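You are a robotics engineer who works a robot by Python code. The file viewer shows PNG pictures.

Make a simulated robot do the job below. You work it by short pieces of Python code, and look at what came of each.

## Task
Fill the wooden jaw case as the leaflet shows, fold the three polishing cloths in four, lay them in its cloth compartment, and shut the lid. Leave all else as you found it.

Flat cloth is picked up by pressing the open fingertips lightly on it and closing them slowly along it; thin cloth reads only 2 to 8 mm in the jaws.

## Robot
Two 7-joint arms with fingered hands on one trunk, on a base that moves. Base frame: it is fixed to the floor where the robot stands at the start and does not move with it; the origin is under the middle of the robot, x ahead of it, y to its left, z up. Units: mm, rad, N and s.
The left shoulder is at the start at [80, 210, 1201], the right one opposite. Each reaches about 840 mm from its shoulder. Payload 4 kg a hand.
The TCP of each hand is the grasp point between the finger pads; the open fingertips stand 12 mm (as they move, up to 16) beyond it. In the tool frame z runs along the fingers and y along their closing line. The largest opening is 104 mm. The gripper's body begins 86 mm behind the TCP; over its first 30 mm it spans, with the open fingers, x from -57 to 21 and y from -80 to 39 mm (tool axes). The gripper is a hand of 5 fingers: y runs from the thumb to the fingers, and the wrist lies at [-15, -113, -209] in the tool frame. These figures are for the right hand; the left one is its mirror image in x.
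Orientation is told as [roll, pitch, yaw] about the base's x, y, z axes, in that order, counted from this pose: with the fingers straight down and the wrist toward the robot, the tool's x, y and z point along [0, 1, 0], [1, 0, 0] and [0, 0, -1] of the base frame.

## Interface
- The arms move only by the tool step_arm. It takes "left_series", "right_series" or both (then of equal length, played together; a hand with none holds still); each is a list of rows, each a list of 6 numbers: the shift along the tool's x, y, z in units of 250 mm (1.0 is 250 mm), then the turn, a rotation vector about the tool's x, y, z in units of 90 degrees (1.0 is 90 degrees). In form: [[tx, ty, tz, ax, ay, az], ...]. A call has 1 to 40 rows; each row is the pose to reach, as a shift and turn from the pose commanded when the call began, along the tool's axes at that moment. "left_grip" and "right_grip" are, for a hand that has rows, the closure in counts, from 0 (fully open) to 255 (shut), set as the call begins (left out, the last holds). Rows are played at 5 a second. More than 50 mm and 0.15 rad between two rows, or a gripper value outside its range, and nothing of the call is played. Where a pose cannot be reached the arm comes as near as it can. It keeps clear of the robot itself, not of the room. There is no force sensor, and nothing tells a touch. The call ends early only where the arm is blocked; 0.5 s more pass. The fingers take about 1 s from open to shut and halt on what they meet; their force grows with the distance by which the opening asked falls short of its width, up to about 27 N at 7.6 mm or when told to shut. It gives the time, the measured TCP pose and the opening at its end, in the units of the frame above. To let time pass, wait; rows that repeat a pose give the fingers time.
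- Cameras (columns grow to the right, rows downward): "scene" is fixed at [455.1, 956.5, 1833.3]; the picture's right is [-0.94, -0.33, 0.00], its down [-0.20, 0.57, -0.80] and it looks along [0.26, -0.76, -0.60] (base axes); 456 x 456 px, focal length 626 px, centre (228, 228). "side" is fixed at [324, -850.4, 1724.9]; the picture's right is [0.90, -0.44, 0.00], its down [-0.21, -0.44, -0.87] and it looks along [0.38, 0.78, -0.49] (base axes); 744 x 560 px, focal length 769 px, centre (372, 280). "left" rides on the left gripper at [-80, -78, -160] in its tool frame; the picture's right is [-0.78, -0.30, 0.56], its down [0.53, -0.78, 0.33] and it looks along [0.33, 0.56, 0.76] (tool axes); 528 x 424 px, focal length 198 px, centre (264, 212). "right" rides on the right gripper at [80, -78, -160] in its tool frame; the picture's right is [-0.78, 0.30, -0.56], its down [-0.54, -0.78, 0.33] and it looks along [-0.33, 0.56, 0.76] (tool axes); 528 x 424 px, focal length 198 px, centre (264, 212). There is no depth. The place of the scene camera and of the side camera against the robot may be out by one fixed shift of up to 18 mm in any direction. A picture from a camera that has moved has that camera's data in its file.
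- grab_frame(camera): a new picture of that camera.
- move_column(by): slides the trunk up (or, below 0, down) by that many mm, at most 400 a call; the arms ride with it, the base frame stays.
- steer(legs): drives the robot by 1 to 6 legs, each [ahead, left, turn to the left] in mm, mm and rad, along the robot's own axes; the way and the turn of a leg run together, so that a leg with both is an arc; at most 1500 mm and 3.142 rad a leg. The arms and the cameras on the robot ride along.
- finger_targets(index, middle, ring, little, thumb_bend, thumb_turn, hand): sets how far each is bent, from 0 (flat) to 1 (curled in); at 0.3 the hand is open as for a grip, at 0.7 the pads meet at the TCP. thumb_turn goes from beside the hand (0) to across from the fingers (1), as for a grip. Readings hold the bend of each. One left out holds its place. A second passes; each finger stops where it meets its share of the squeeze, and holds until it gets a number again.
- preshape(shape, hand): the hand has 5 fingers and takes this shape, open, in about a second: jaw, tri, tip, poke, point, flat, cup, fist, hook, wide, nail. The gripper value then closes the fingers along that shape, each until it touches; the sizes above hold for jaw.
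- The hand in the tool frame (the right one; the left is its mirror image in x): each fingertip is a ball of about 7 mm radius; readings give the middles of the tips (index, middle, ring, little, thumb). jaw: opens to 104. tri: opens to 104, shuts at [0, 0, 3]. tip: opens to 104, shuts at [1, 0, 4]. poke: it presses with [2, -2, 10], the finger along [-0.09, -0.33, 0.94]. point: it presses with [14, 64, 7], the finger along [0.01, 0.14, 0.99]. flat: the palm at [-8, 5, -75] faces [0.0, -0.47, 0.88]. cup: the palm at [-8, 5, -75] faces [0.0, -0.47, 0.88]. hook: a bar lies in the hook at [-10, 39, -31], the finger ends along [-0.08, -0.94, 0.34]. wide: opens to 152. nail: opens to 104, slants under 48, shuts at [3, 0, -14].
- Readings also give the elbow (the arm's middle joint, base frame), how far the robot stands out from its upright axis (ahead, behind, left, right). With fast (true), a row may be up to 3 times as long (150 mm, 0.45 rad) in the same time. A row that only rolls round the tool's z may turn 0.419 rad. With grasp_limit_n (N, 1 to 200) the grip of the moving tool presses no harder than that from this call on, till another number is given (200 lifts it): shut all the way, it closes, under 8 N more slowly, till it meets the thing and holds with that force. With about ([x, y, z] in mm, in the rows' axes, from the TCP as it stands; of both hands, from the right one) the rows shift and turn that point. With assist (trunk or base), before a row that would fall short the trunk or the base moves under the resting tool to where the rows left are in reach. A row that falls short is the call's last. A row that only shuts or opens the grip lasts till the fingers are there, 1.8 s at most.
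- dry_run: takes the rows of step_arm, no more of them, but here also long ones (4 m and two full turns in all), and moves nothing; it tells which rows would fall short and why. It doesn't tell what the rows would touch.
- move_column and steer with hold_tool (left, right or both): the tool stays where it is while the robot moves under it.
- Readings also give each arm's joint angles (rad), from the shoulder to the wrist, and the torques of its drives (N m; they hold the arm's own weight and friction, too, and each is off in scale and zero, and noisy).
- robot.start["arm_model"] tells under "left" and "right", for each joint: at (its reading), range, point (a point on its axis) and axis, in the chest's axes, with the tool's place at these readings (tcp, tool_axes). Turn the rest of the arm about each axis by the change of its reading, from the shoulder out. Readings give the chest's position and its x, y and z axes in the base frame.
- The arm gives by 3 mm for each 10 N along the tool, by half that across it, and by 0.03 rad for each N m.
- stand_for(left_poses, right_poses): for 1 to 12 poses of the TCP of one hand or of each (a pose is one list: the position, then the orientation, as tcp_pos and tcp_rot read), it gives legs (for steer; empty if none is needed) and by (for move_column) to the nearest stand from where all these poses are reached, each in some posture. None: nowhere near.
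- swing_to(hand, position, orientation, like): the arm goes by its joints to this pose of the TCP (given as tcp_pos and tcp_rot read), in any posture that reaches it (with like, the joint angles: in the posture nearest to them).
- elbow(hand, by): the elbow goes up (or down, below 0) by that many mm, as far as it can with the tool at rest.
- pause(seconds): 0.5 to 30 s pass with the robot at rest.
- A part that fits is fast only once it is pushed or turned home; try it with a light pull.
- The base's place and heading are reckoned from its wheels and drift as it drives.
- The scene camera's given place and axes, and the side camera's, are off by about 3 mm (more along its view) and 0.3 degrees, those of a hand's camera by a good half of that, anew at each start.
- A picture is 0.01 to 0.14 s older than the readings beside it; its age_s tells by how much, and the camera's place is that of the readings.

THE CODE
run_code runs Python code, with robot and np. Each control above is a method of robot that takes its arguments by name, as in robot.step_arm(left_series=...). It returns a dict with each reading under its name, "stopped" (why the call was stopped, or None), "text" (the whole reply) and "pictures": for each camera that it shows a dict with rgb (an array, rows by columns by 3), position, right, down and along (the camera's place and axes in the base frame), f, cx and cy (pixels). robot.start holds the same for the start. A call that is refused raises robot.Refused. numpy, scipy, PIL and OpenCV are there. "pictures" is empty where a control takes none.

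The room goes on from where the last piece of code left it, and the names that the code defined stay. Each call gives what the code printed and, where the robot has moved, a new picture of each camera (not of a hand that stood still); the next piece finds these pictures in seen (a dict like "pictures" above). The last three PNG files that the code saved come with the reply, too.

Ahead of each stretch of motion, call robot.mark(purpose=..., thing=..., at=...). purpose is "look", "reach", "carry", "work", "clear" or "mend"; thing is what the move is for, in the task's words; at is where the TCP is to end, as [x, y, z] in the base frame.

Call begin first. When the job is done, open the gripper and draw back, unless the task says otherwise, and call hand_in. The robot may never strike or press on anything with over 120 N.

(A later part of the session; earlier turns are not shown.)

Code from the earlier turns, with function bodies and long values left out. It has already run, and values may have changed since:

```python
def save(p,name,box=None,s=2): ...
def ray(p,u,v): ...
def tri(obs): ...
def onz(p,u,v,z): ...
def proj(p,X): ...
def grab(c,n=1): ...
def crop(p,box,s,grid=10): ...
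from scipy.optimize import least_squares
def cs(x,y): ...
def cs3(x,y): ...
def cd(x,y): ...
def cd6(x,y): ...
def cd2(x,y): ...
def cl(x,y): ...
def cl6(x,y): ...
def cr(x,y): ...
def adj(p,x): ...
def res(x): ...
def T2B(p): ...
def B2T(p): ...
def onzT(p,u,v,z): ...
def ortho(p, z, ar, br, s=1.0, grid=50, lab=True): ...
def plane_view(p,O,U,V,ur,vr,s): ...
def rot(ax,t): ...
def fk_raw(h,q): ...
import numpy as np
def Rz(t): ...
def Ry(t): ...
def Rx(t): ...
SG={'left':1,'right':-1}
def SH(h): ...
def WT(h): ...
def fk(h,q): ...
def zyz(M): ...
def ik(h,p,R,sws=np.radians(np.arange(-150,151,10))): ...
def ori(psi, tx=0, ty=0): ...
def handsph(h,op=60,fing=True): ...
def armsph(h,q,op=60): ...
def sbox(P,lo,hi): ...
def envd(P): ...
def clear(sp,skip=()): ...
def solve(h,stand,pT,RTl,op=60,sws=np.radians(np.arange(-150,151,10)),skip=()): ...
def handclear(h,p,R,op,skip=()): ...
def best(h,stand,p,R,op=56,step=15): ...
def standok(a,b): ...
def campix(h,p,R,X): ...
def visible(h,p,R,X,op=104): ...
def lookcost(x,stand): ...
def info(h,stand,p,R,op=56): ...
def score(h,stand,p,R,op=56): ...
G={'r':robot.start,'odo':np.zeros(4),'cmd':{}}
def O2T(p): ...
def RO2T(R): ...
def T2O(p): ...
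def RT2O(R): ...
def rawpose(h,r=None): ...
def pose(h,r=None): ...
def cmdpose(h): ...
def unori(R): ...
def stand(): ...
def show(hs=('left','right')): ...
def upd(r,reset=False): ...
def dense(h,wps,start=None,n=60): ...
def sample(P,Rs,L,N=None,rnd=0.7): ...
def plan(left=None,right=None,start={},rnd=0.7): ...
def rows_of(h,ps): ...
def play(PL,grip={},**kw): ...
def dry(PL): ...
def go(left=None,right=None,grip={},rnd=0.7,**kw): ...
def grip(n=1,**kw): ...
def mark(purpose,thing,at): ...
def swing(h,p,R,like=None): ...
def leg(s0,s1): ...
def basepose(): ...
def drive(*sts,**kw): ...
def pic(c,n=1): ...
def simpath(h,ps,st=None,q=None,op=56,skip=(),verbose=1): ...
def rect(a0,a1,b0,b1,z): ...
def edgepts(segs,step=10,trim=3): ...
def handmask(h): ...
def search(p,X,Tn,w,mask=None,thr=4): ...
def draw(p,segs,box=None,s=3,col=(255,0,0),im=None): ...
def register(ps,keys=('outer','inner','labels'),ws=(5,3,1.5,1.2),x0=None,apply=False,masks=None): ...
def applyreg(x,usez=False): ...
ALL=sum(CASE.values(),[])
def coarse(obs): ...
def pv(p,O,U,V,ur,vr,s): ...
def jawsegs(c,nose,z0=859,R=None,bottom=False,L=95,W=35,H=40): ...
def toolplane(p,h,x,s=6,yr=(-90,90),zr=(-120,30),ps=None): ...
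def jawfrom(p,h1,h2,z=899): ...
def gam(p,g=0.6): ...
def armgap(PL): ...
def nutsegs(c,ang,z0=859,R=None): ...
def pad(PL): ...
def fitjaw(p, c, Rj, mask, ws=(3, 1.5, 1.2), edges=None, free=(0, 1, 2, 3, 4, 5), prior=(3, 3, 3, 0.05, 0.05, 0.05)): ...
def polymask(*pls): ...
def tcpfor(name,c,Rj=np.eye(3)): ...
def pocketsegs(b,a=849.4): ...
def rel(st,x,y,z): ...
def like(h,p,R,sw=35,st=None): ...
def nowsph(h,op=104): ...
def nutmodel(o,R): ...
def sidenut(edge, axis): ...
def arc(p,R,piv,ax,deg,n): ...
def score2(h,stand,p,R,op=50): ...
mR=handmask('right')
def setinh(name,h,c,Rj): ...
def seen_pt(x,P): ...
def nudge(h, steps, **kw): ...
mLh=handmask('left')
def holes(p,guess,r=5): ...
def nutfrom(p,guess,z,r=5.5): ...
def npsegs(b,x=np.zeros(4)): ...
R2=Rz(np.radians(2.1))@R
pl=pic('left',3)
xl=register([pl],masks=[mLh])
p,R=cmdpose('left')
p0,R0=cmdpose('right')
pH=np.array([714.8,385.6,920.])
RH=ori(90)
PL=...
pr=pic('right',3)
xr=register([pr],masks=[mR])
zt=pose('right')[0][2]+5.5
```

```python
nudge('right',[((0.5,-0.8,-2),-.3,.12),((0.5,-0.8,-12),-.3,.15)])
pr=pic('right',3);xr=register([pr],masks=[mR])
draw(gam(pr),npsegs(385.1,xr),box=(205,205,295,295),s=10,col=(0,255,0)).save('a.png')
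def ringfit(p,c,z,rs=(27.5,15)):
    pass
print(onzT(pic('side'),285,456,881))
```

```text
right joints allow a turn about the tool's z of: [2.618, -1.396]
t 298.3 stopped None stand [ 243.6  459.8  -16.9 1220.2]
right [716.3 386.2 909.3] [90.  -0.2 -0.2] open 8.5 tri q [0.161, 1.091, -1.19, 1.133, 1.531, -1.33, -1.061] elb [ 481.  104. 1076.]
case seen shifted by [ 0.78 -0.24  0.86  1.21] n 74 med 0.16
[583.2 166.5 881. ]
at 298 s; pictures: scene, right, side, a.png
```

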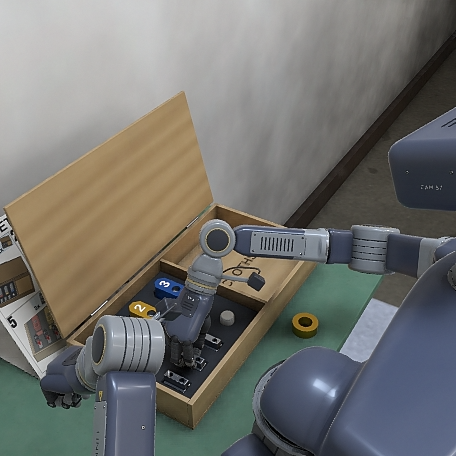

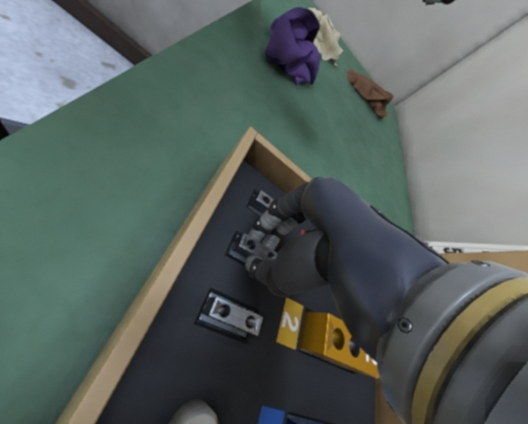

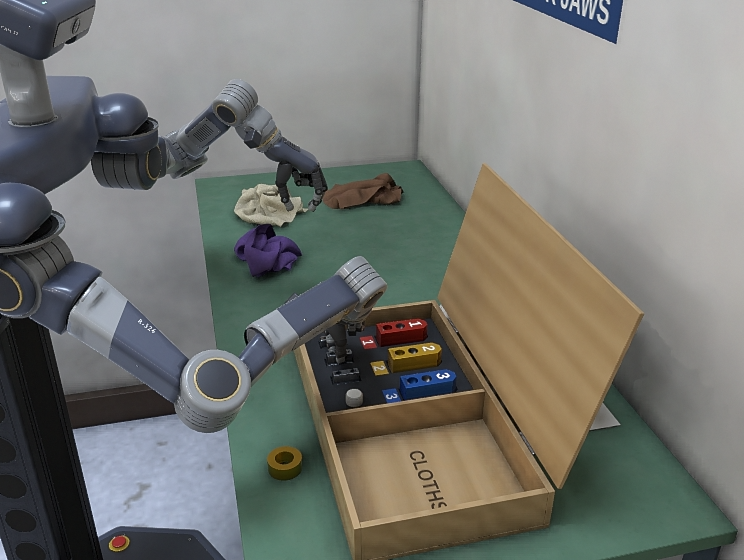

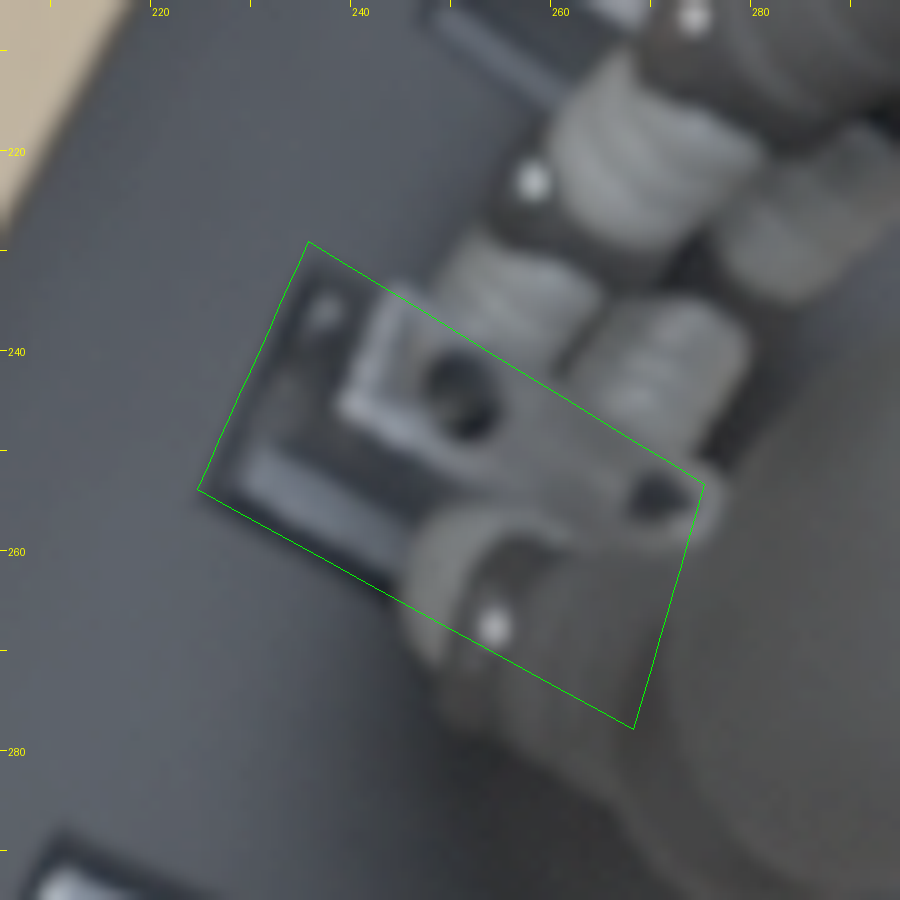

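```python
for psi in(0,20,40,60,75,90,105):
    R=ori(psi);s=handsph('right',76);P=np.array([582,163.4,876])+s[:,:3]@R.T;d1=(envd(P)['case']-s[:,3]).min()
    s=handsph('right',70);P=np.array([716.5,258,912])+s[:,:3]@R.T;o=envd(P);Pn=P.copy();Pn[:,2]+=0
    d2=min((sbox(P,[646,194,859],[936,203,926])-s[:,3]).min(),(sbox(P,[646,-49.5,859],[656,493,929])-s[:,3]).min(),(sbox(P,[693,319,881],[740,334,906])-s[:,3]).min())
    print(psi,round(d1,1),round(d2,1),round(score2('right',stand(),(582,163.4,876),R)),round(score2('right',stand(),(582,163.4,965),R)))
```

```text
0 -3.8 8.7 61 52
20 -3.3 11.1 62 67
40 4.3 18.3 79 84
60 2.2 10.5 90 67
75 3.4 6.4 70 50
90 8.0 5.0 50 31
105 13.9 6.4 30 12
at 298 s; pictures: none, as the robot has not moved
```

```python
p,R=cmdpose('right');mark('clear','T-nut',p+[0,0,55])
grip(right=185,n=2)
PL=plan(right=[(p+[0,0,14],R,.3),(p+[-5,-10,58],R,.7),((610,200,968),ori(52)),((582,163.4,955),ori(45),.8),((582,163.4,920),ori(45),.6)])
mark('reach','ring',(582,163.4,877))
play({'right':PL['right'][:4]});play({'right':PL['right'][4:]},{'right':80});show(['right'])
pr=pic('right',3);xr=register([pr],masks=[mR],keys=('outer','inner','labels','table'))
def circ(c,r,z,n=36):
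    t=np.linspace(0,2*np.pi,n+1);P=np.c_[c[0]+r*np.cos(t),c[1]+r*np.sin(t),np.full(n+1,z)];return [(P[i],P[i+1]) for i in range(n)]
def fitcirc(p,c,specs,mask,ws=(4,2,1.2),fz=0.3):
    x=np.zeros(3);segs=sum([circ((0,0),r,z) for r,z in specs],[]);X=np.array([(a+b)/2 for a,b in segs]);Tn=np.array([(b-a)/np.linalg.norm(b-a) for a,b in segs]);c=np.array(c,float)
    for w in ws:
        uv,n,ok=search(p,X+c+x,Tn,w,mask,thr=3)
        so=least_squares(lambda x:np.r_[((proj(p,T2B(X[ok]+c+x))-uv[ok])*n[ok]).sum(1),x[2]*fz],x,loss='cauchy',f_scale=w/4);x=so.x
    print('circle',(c+x).round(1),ok.sum(),np.median(np.abs(so.fun)).round(2));return c+x
cr=fitcirc(pr,(582,163.4,882),[(27.5,0),(15,0)],mR)
draw(pr,circ(cr,27.5,cr[2])+circ(cr,15,cr[2])+circ(cr,27.5,cr[2]-22),box=(190,200,300,300),s=9).save('a.png')
```

```text
right joints allow a turn about the tool's z of: [2.618, -1.396]
t 300.0 stopped None stand [ 244.2  458.3  -16.9 1220.6]
right [717.2 384.  907.3] [89.9 -0.1 -0.2] open 27.9 tri q [0.164, 1.089, -1.19, 1.131, 1.529, -1.33, -1.065] elb [ 481.  100. 1077.]
right joints allow a turn about the tool's z of: [3.84, -2.094]
right joints allow a turn about the tool's z of: [1.745, -2.967]
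t 303.8 stopped None stand [ 241.6  459.3  -16.9 1219.9]
right [581.3 163.1 919.7] [44.7  0.1  0.2] open 70.7 tri q [1.257, 0.791, -1.36, 1.901, 1.23, -1.424, -0.616] elb [ 239.   25. 1006.]
case seen shifted by [-2.35 -6.23  4.72  1.3 ] n 229 med 0.18
circle [583.6 162.7 879.9] 66 0.21
at 304 s; pictures: scene, right, side, a.png
```

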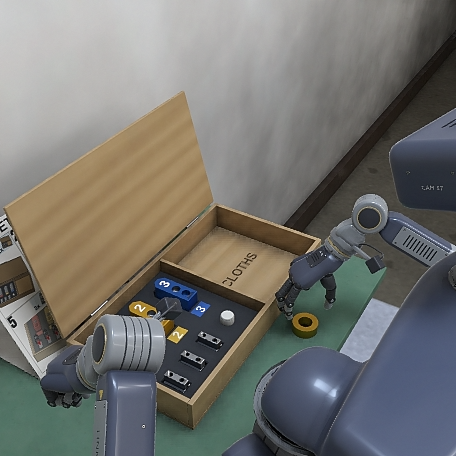

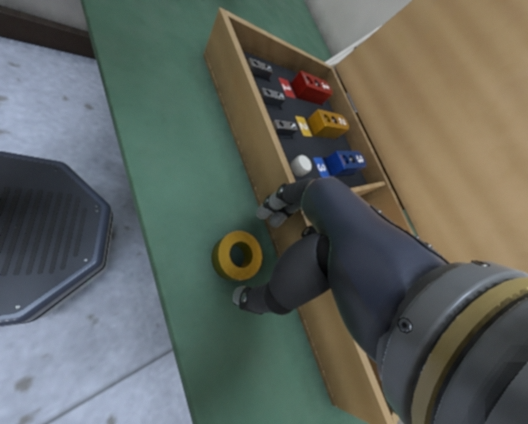

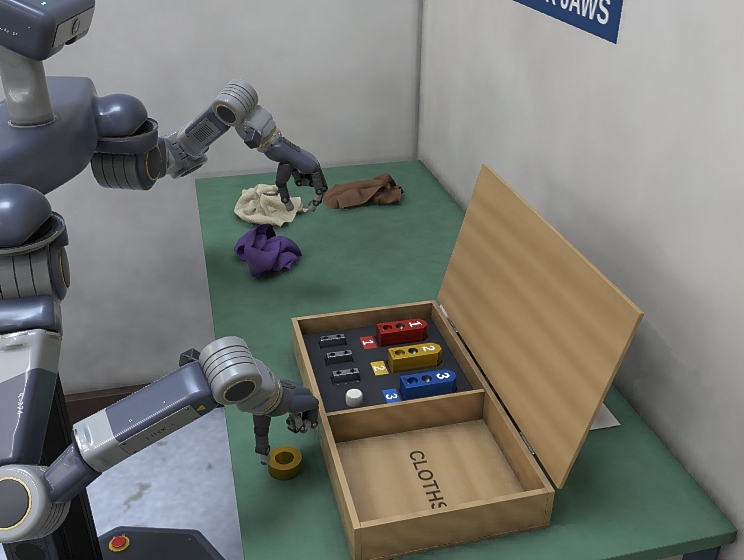

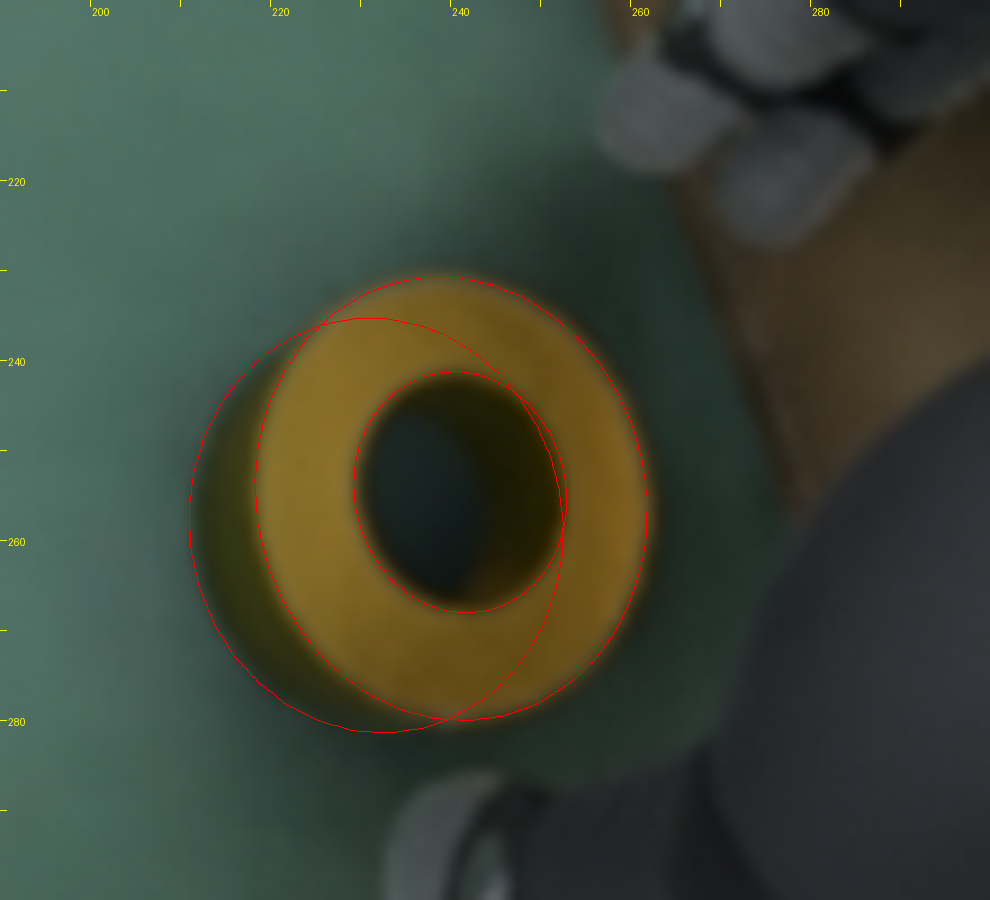

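```python
G['cmd']={}
go(right=[((582,162.7,900),ori(45),.5),((582,162.7,877.5),ori(45),.3)])
grip(right=255,n=6,grasp_limit_n=14)
print(G['r']['right_fingertips'])
pr=pic('right',3)
cr=fitcirc(pr,(582,162.7,881),[(27.5,0),(14.7,0)],None)
draw(pr,circ(cr,27.5,cr[2])+circ(cr,14.7,cr[2])+circ(cr,27.5,cr[2]-22),box=(200,190,310,290),s=9).save('a.png')
```

```text
right joints allow a turn about the tool's z of: [2.618, -2.967]
t 304.9 stopped None stand [ 241.7  459.4  -16.9 1219.9]
right [581.4 160.3 876.7] [45.5  0.3 -0.2] open 70.7 tri q [1.319, 0.703, -1.452, 1.843, 1.157, -1.365, -0.728] elb [227.  44. 991.]
right joints allow a turn about the tool's z of: [2.618, -2.967]
t 307.1 stopped None stand [ 241.8  459.3  -16.9 1219.9]
right [581.5 160.4 876.6] [45.2  0.1 -0.1] open 45.5 tri q [1.319, 0.703, -1.454, 1.843, 1.157, -1.363, -0.728] elb [227.  44. 991.]
[[8.6, 31.2, 3.6], [-9.0, 31.8, 4.8], [-25.0, -6.8, -62.7], [-36.3, -7.4, -67.4], [0.0, -28.9, 3.1]]
circle [582.9 161.3 879.6] 69 0.08
at 307 s; pictures: scene, right, side, a.png
```

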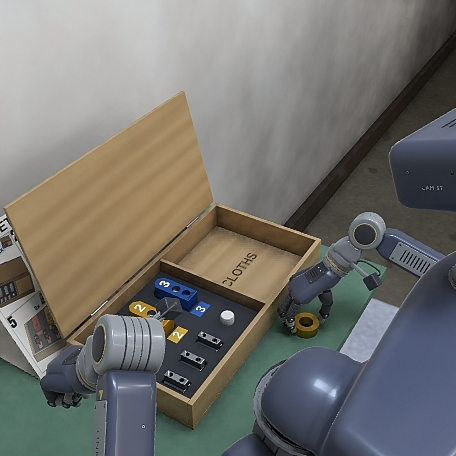

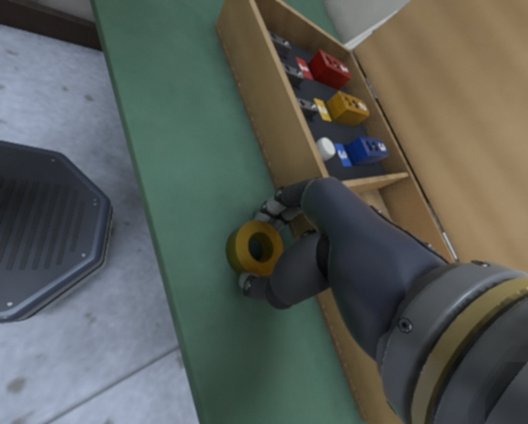

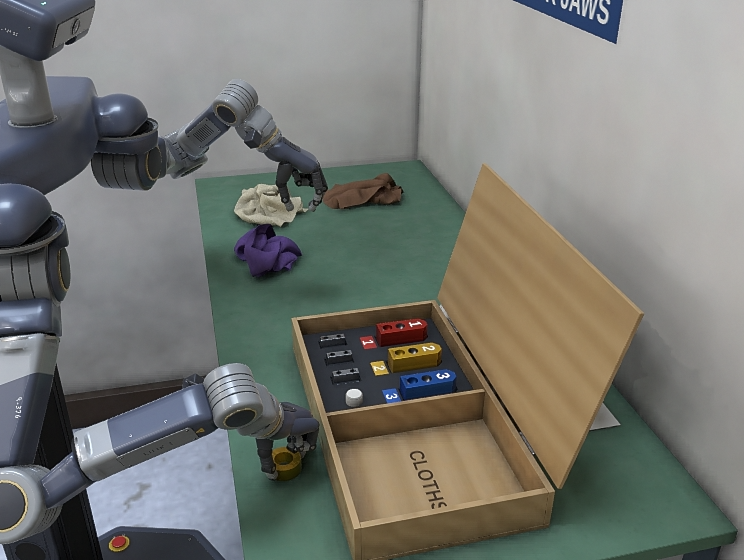

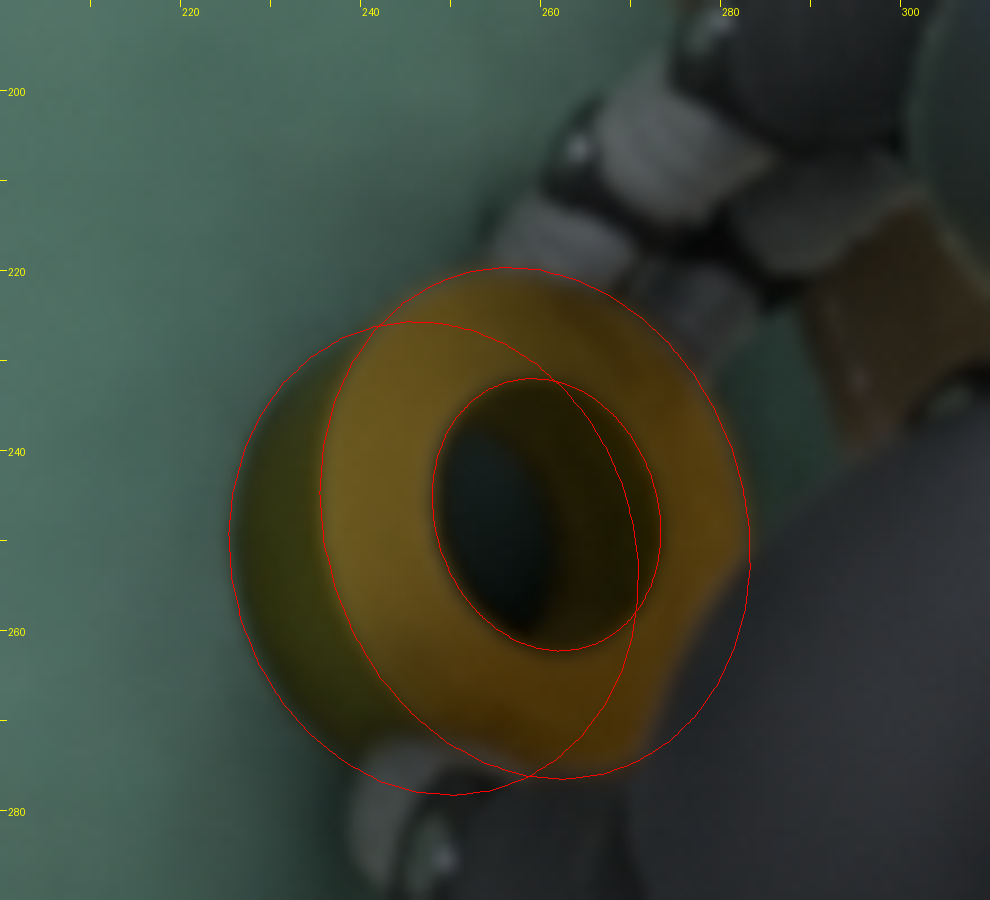

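```python
p0,R0=cmdpose('right');pH=np.array([716.0,256.5,935.5]);RH=ori(45)
mark('carry','ring',pH-[0,0,24])
PL=plan(right=[(p0+[-2,0,16],R0,.25),(p0+[-2,0,88],R0,.55),(pH+[-15,-10,32],RH,.7),(pH,RH,.4)])
play(PL);show(['right']);print(G['r']['right_fingertips'])
pr=pic('right',3);xr=register([pr],masks=[mR])
p,R=pose('right')
cr=fitcirc(pr,p+[1,1,3],[(27.5,0),(14.7,0)],None);pg=seen_pt(xr,(716.5,258,911.4));print('peg',pg)
im=draw(gam(pr),circ(cr,27.5,cr[2])+circ(cr,14.7,cr[2])+circ(cr,27.5,cr[2]-22)+circ(cr,14.7,cr[2]-22),box=(200,190,310,290),s=9)
draw(pr,circ(pg,13.5,pg[2])+circ(pg,13.5,pg[2]-18.4),box=(200,190,310,290),s=9,col=(0,255,0),im=im).save('a.png')
ps=pic('scene',4);pd=pic('side',4)
c1=fitcirc(ps,(716.5,258,939),[(27.5,0),(14.7,0)],None,ws=(2,1.2),fz=1);c2=fitcirc(pd,(716.5,258,939),[(27.5,0),(14.7,0)],None,ws=(2,1.2),fz=1)
draw(ps,circ((716.5,258),13.5,911.4)+circ((716.5,258),13.5,893)+circ(c1,27.5,c1[2]),box=(200,285,260,335),s=14).save('b.png')
draw(pd,circ((716.5,258),13.5,911.4)+circ((716.5,258),13.5,893)+circ(c2,27.5,c2[2]),box=(320,360,385,415),s=14).save('c.png')
```

```text
right joints allow a turn about the tool's z of: [3.316, -2.443]
t 310.1 stopped None stand [ 243.6  458.   -16.9 1219.5]
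right [715.7 257.2 935.8] [45.4  0.1 -0.2] open 45.1 tri q [0.606, 0.995, -1.211, 1.55, 1.168, -1.248, -0.346] elb [ 397.   29. 1051.]
[[8.6, 31.2, 3.6], [-9.0, 31.8, 4.8], [-25.4, -5.5, -65.7], [-37.5, -6.0, -70.5], [0.0, -28.9, 3.1]]
case seen shifted by [ 1.32 -1.56  2.05  1.48] n 167 med 0.08
circle [717.3 258.8 937.9] 69 0.14
peg [717.762 256.331 913.451]
circle [714.6 262.7 939. ] 72 0.14
circle [715.1 258.  939. ] 64 0.29
at 310 s; pictures: scene, right, side, a.png, b.png, c.png
```

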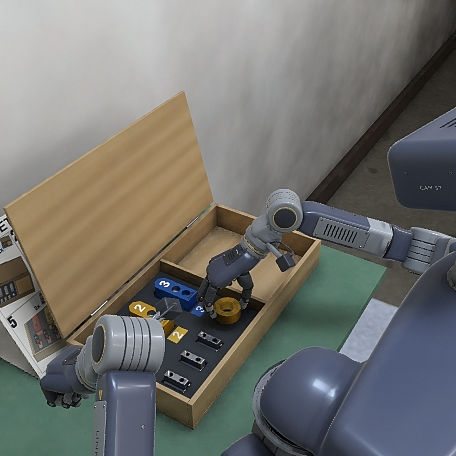

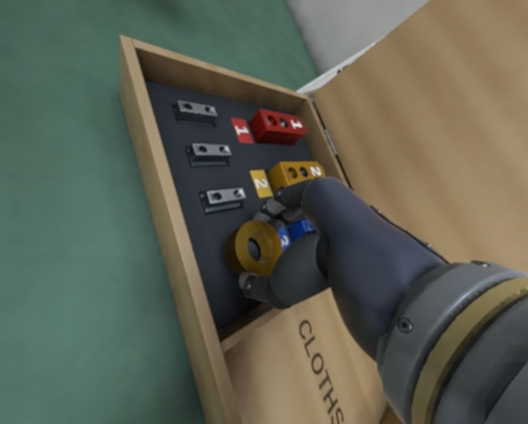

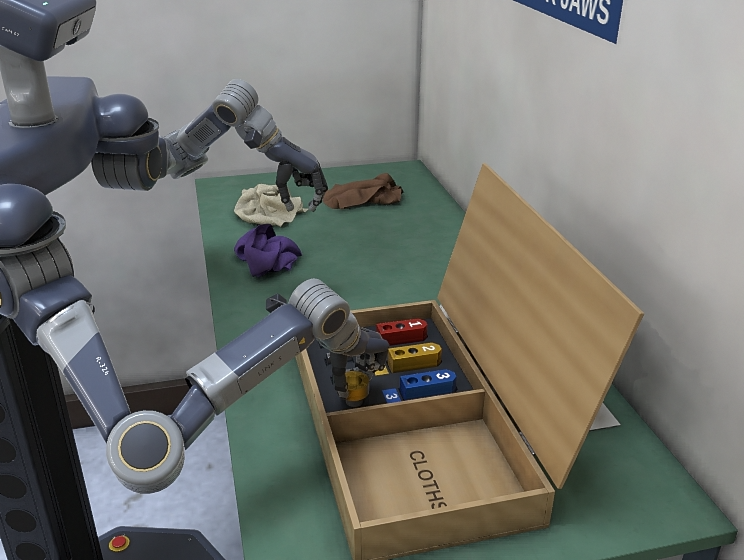

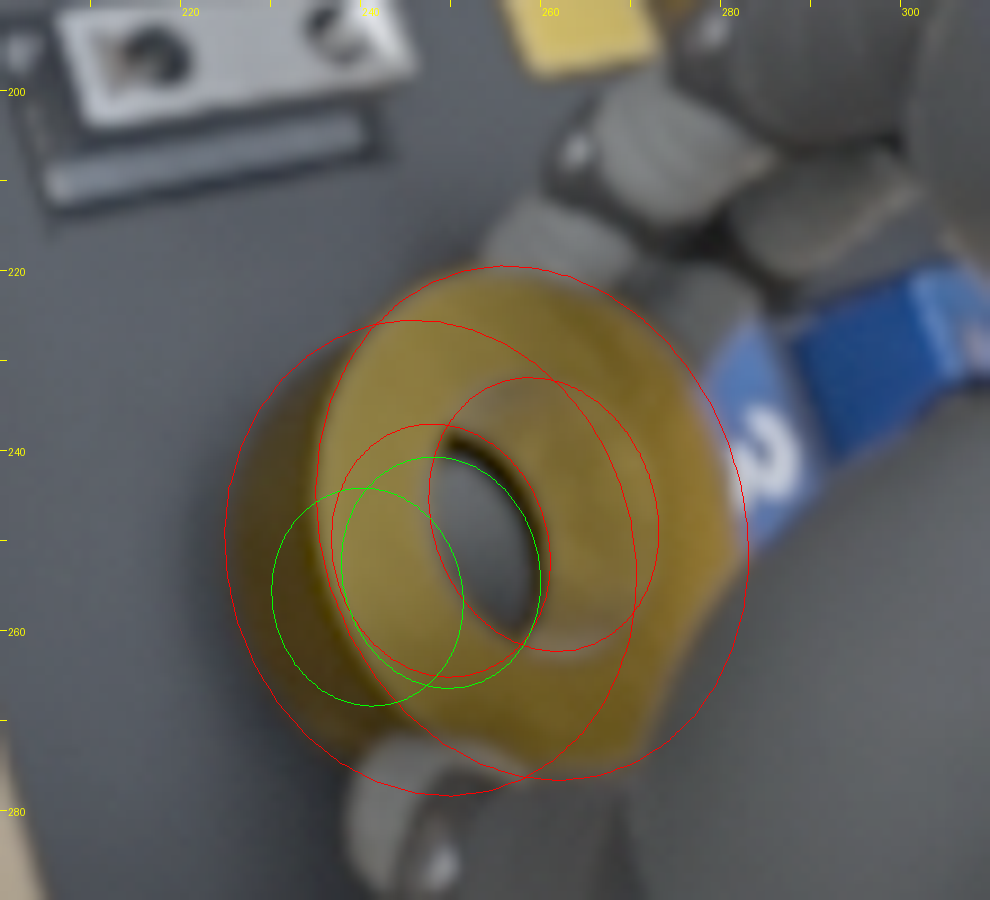

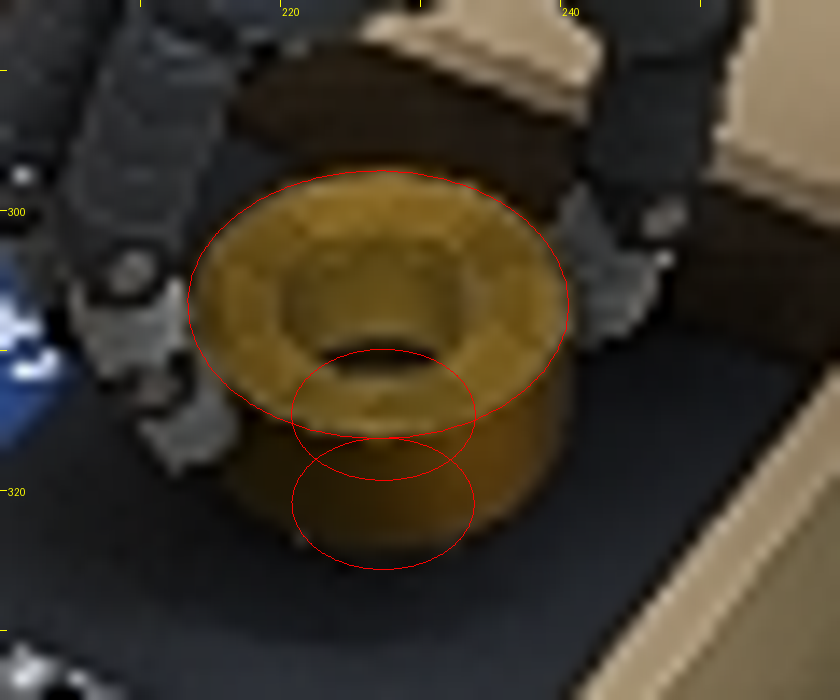

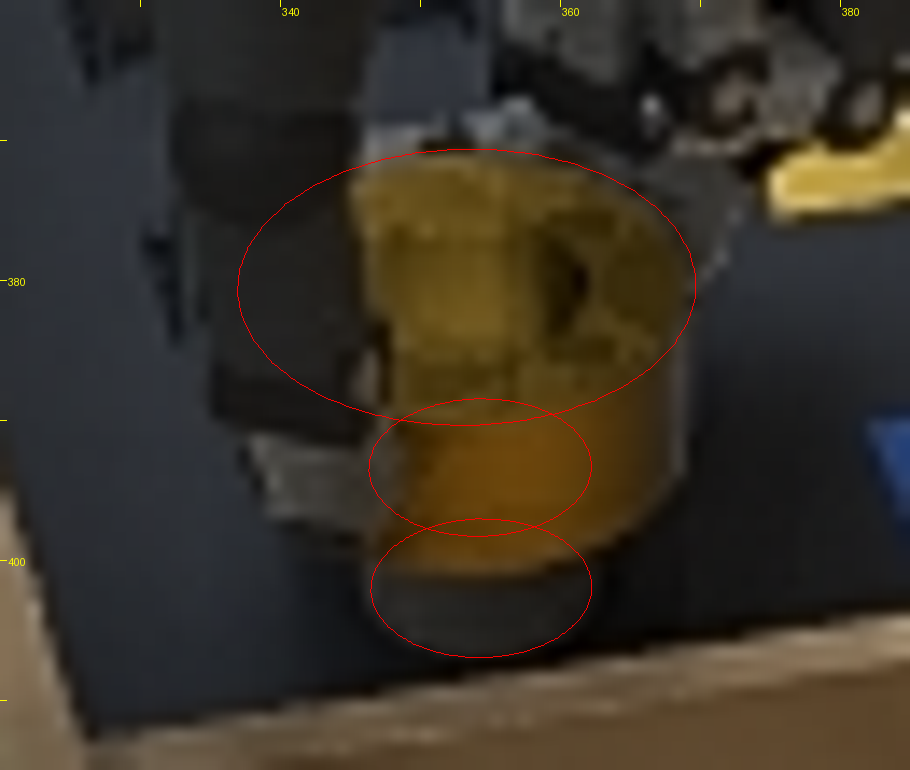

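```python
nudge('right',[((0.9,-2.6,-0.5),0,.06),((0.9,-2.6,-8),0,.1),((0.9,-2.6,-21.5),0,.15)])
print(G['r']['right_fingertips'])
pr=pic('right',3);xr=register([pr],masks=[mR])
p,R=pose('right')
cr=fitcirc(pr,p+[1,1,3],[(27.5,0),(14.7,0)],None);pg=seen_pt(xr,(716.5,258,911.4));print('peg',pg)
crop(gam(pr),(200,190,310,290),9,10).save('a.png')
```

```text
right joints allow a turn about the tool's z of: [1.92, -2.443]
t 311.7 stopped None stand [ 243.2  458.   -16.9 1219.5]
right [718.1 256.  914.9] [45.4  0.1 -0.2] open 45.1 tri q [0.611, 0.953, -1.229, 1.518, 1.145, -1.213, -0.387] elb [ 390.   33. 1041.]
[[8.6, 31.2, 3.6], [-9.0, 31.8, 4.8], [-25.4, -5.5, -65.7], [-37.5, -6.0, -70.5], [0.0, -28.9, 3.1]]
case seen shifted by [-0.07 -1.41  3.3   1.73] n 165 med 0.09
circle [718.  256.1 917.3] 69 0.21
peg [716.361 256.467 914.702]
at 312 s; pictures: scene, right, side, a.png
```

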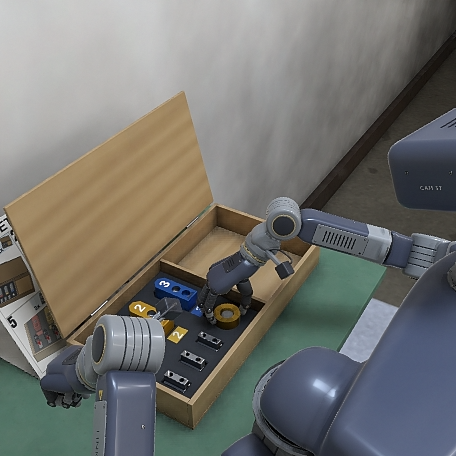

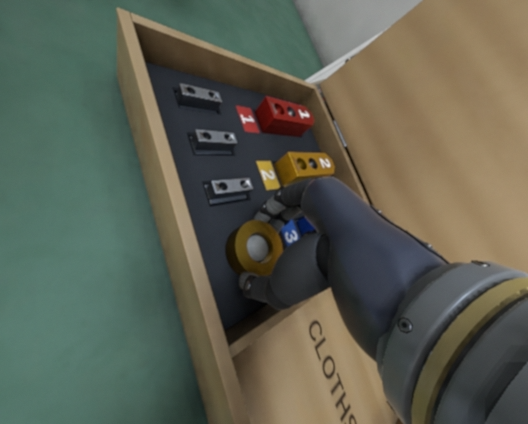

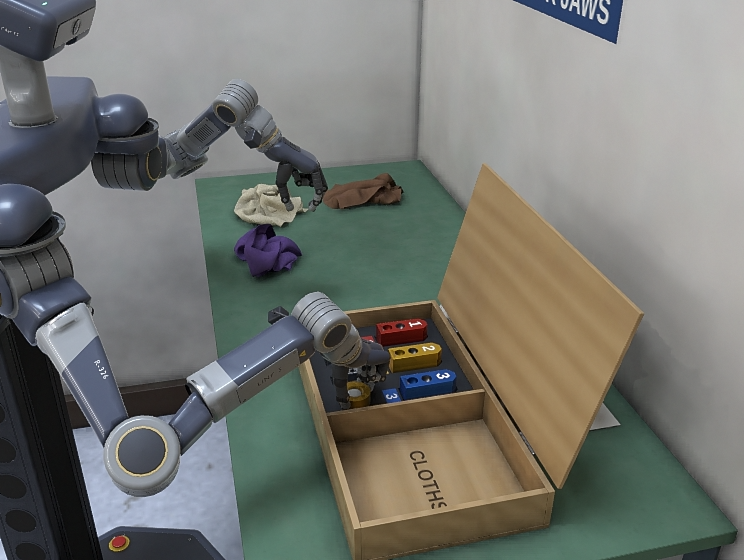

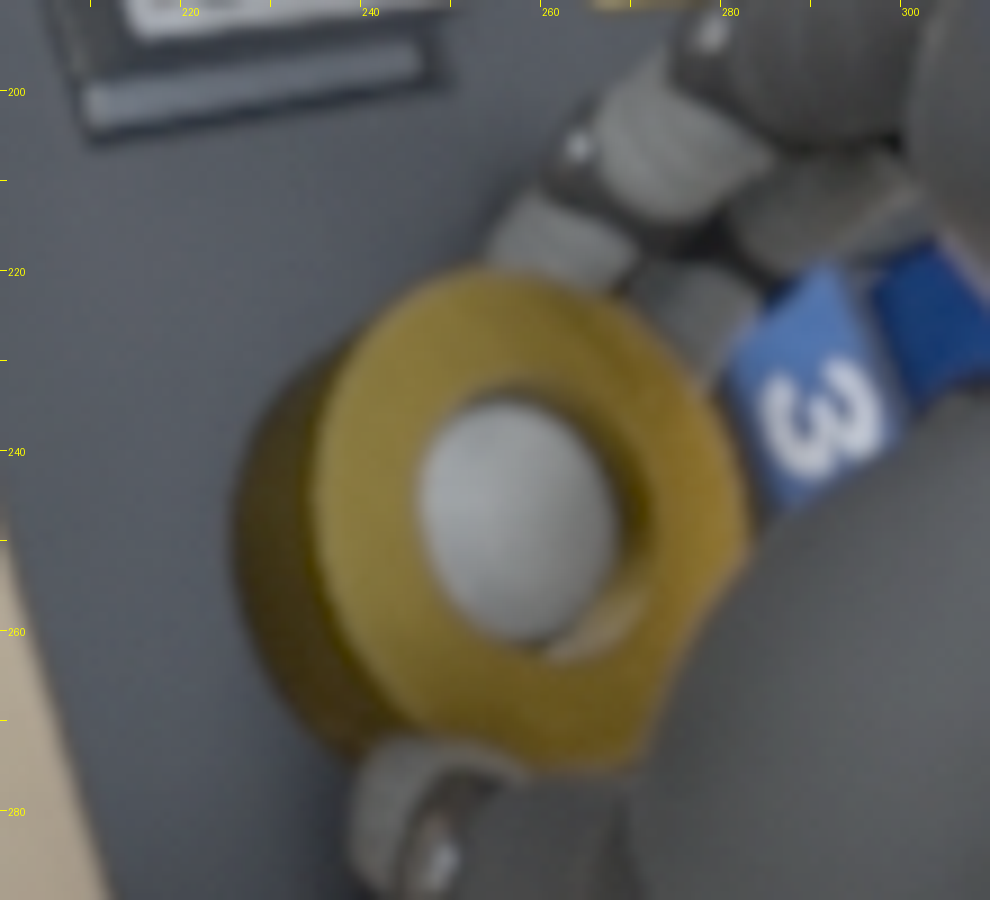

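```python
p,R=cmdpose('right');mark('clear','ring',(700,290,1060))
grip(right=90,n=2)
go(right=[(p+[0,0,20],R,.4),(p+[0,0,70],R,.8),((700,290,1060),ori(25),.9)])
pr=pic('right',3);pl=pic('left',4);pd=pic('side',4);ps=pic('scene',4)
crop(ps,(110,240,290,420),5,20).save('a.png')
crop(gam(pl,.8),(110,290,330,424),5,20).save('b.png')
crop(gam(pd,.8),(220,160,420,290),6,20).save('c.png')
```

```text
right joints allow a turn about the tool's z of: [1.92, -2.443]
t 313.4 stopped None stand [ 243.2  458.1  -16.9 1219.6]
right [717.5 253.8 915.4] [45.4  0.1 -0.2] open 68.7 tri q [0.614, 0.953, -1.229, 1.518, 1.145, -1.213, -0.391] elb [ 390.   33. 1041.]
right joints allow a turn about the tool's z of: [2.967, -2.618]
t 315.3 stopped None stand [ 243.2  458.2  -16.9 1219.7]
right [ 699.5  286.9 1060.4] [24.7  0.1 -0.1] open 68.7 tri q [0.494, 1.255, -1.086, 1.772, 1.079, -1.487, 0.349] elb [ 444.   21. 1117.]
at 315 s; pictures: scene, right, side, a.png, b.png, c.png
```

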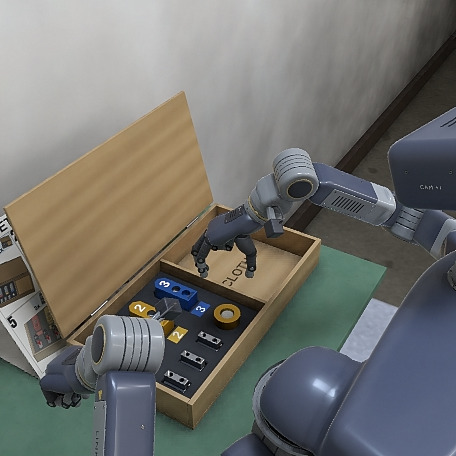

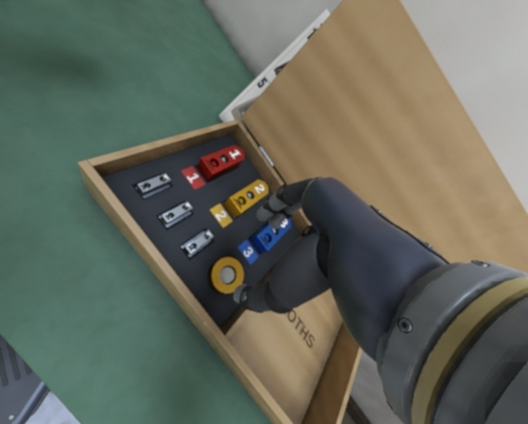

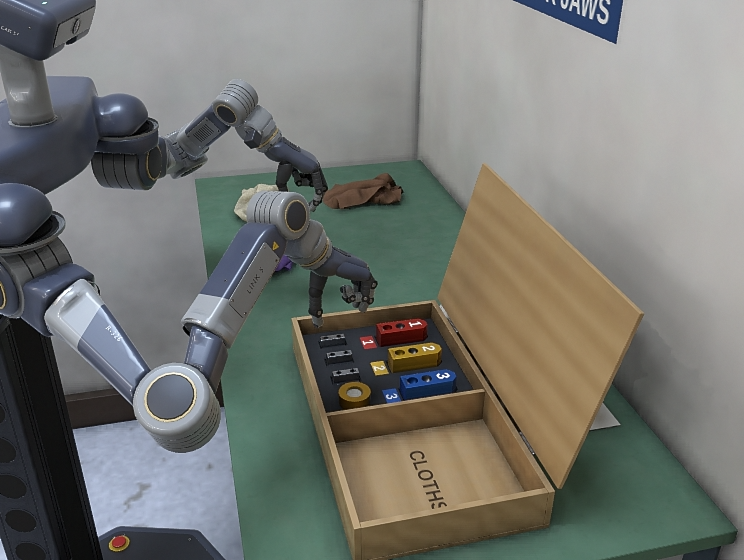

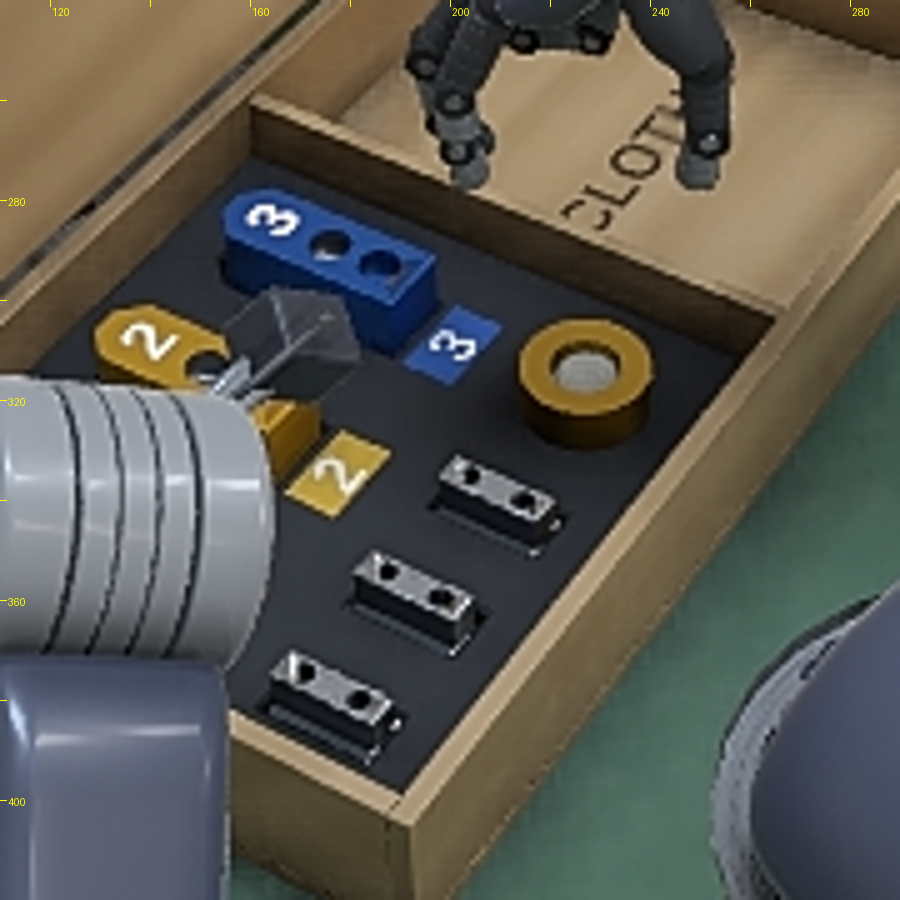

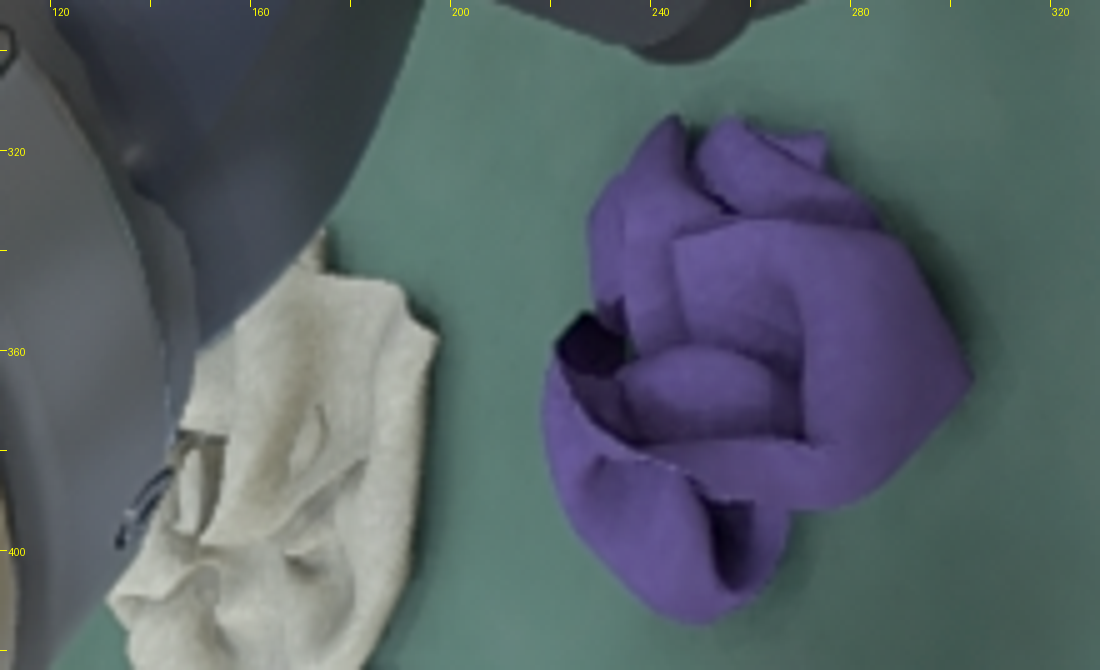

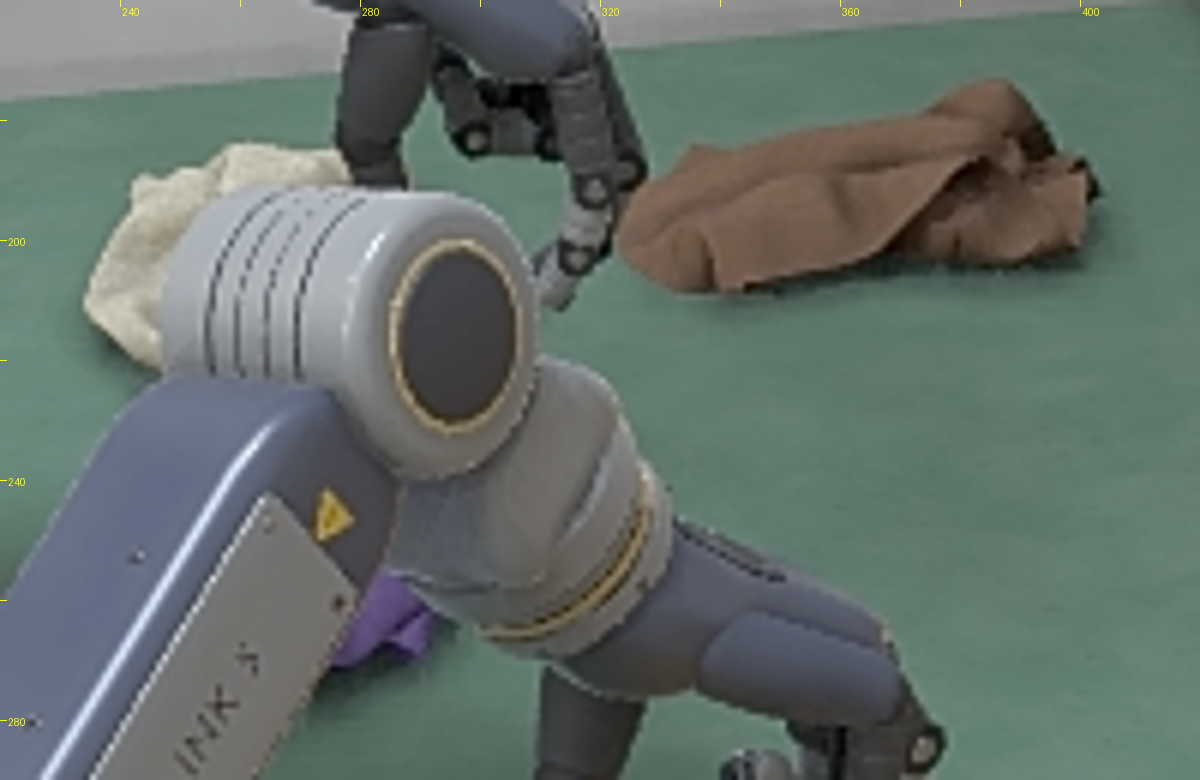

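```python
mark('reach','purple cloth',(700,760,1060))
drive((200,780,0))
pl=pic('left',3);pr=pic('right',3)
draw(pl,ALL,s=2).save('a.png');draw(pr,ALL,s=2).save('b.png')
```

```text
[[-85.39 313.48   0.29]]
base [202.4 783.2   1.1]
t 318.0 stopped None stand [ 200.9  788.2    0.9 1219.8]
left [ 574.  1118.7 1089.6] [12.7 -0.1 -0.2] open 28.2 tri q [1.471, 1.304, -1.004, 2.234, 1.194, -1.73, 0.733] elb [ 283. 1284. 1132.]
right [ 689.1  764.  1060.8] [42.5  0.2  0. ] open 68.7 tri q [0.492, 1.255, -1.084, 1.766, 1.08, -1.487, 0.347] elb [ 525.  431. 1117.]
at 318 s; pictures: scene, right, left, side, a.png, b.png
```

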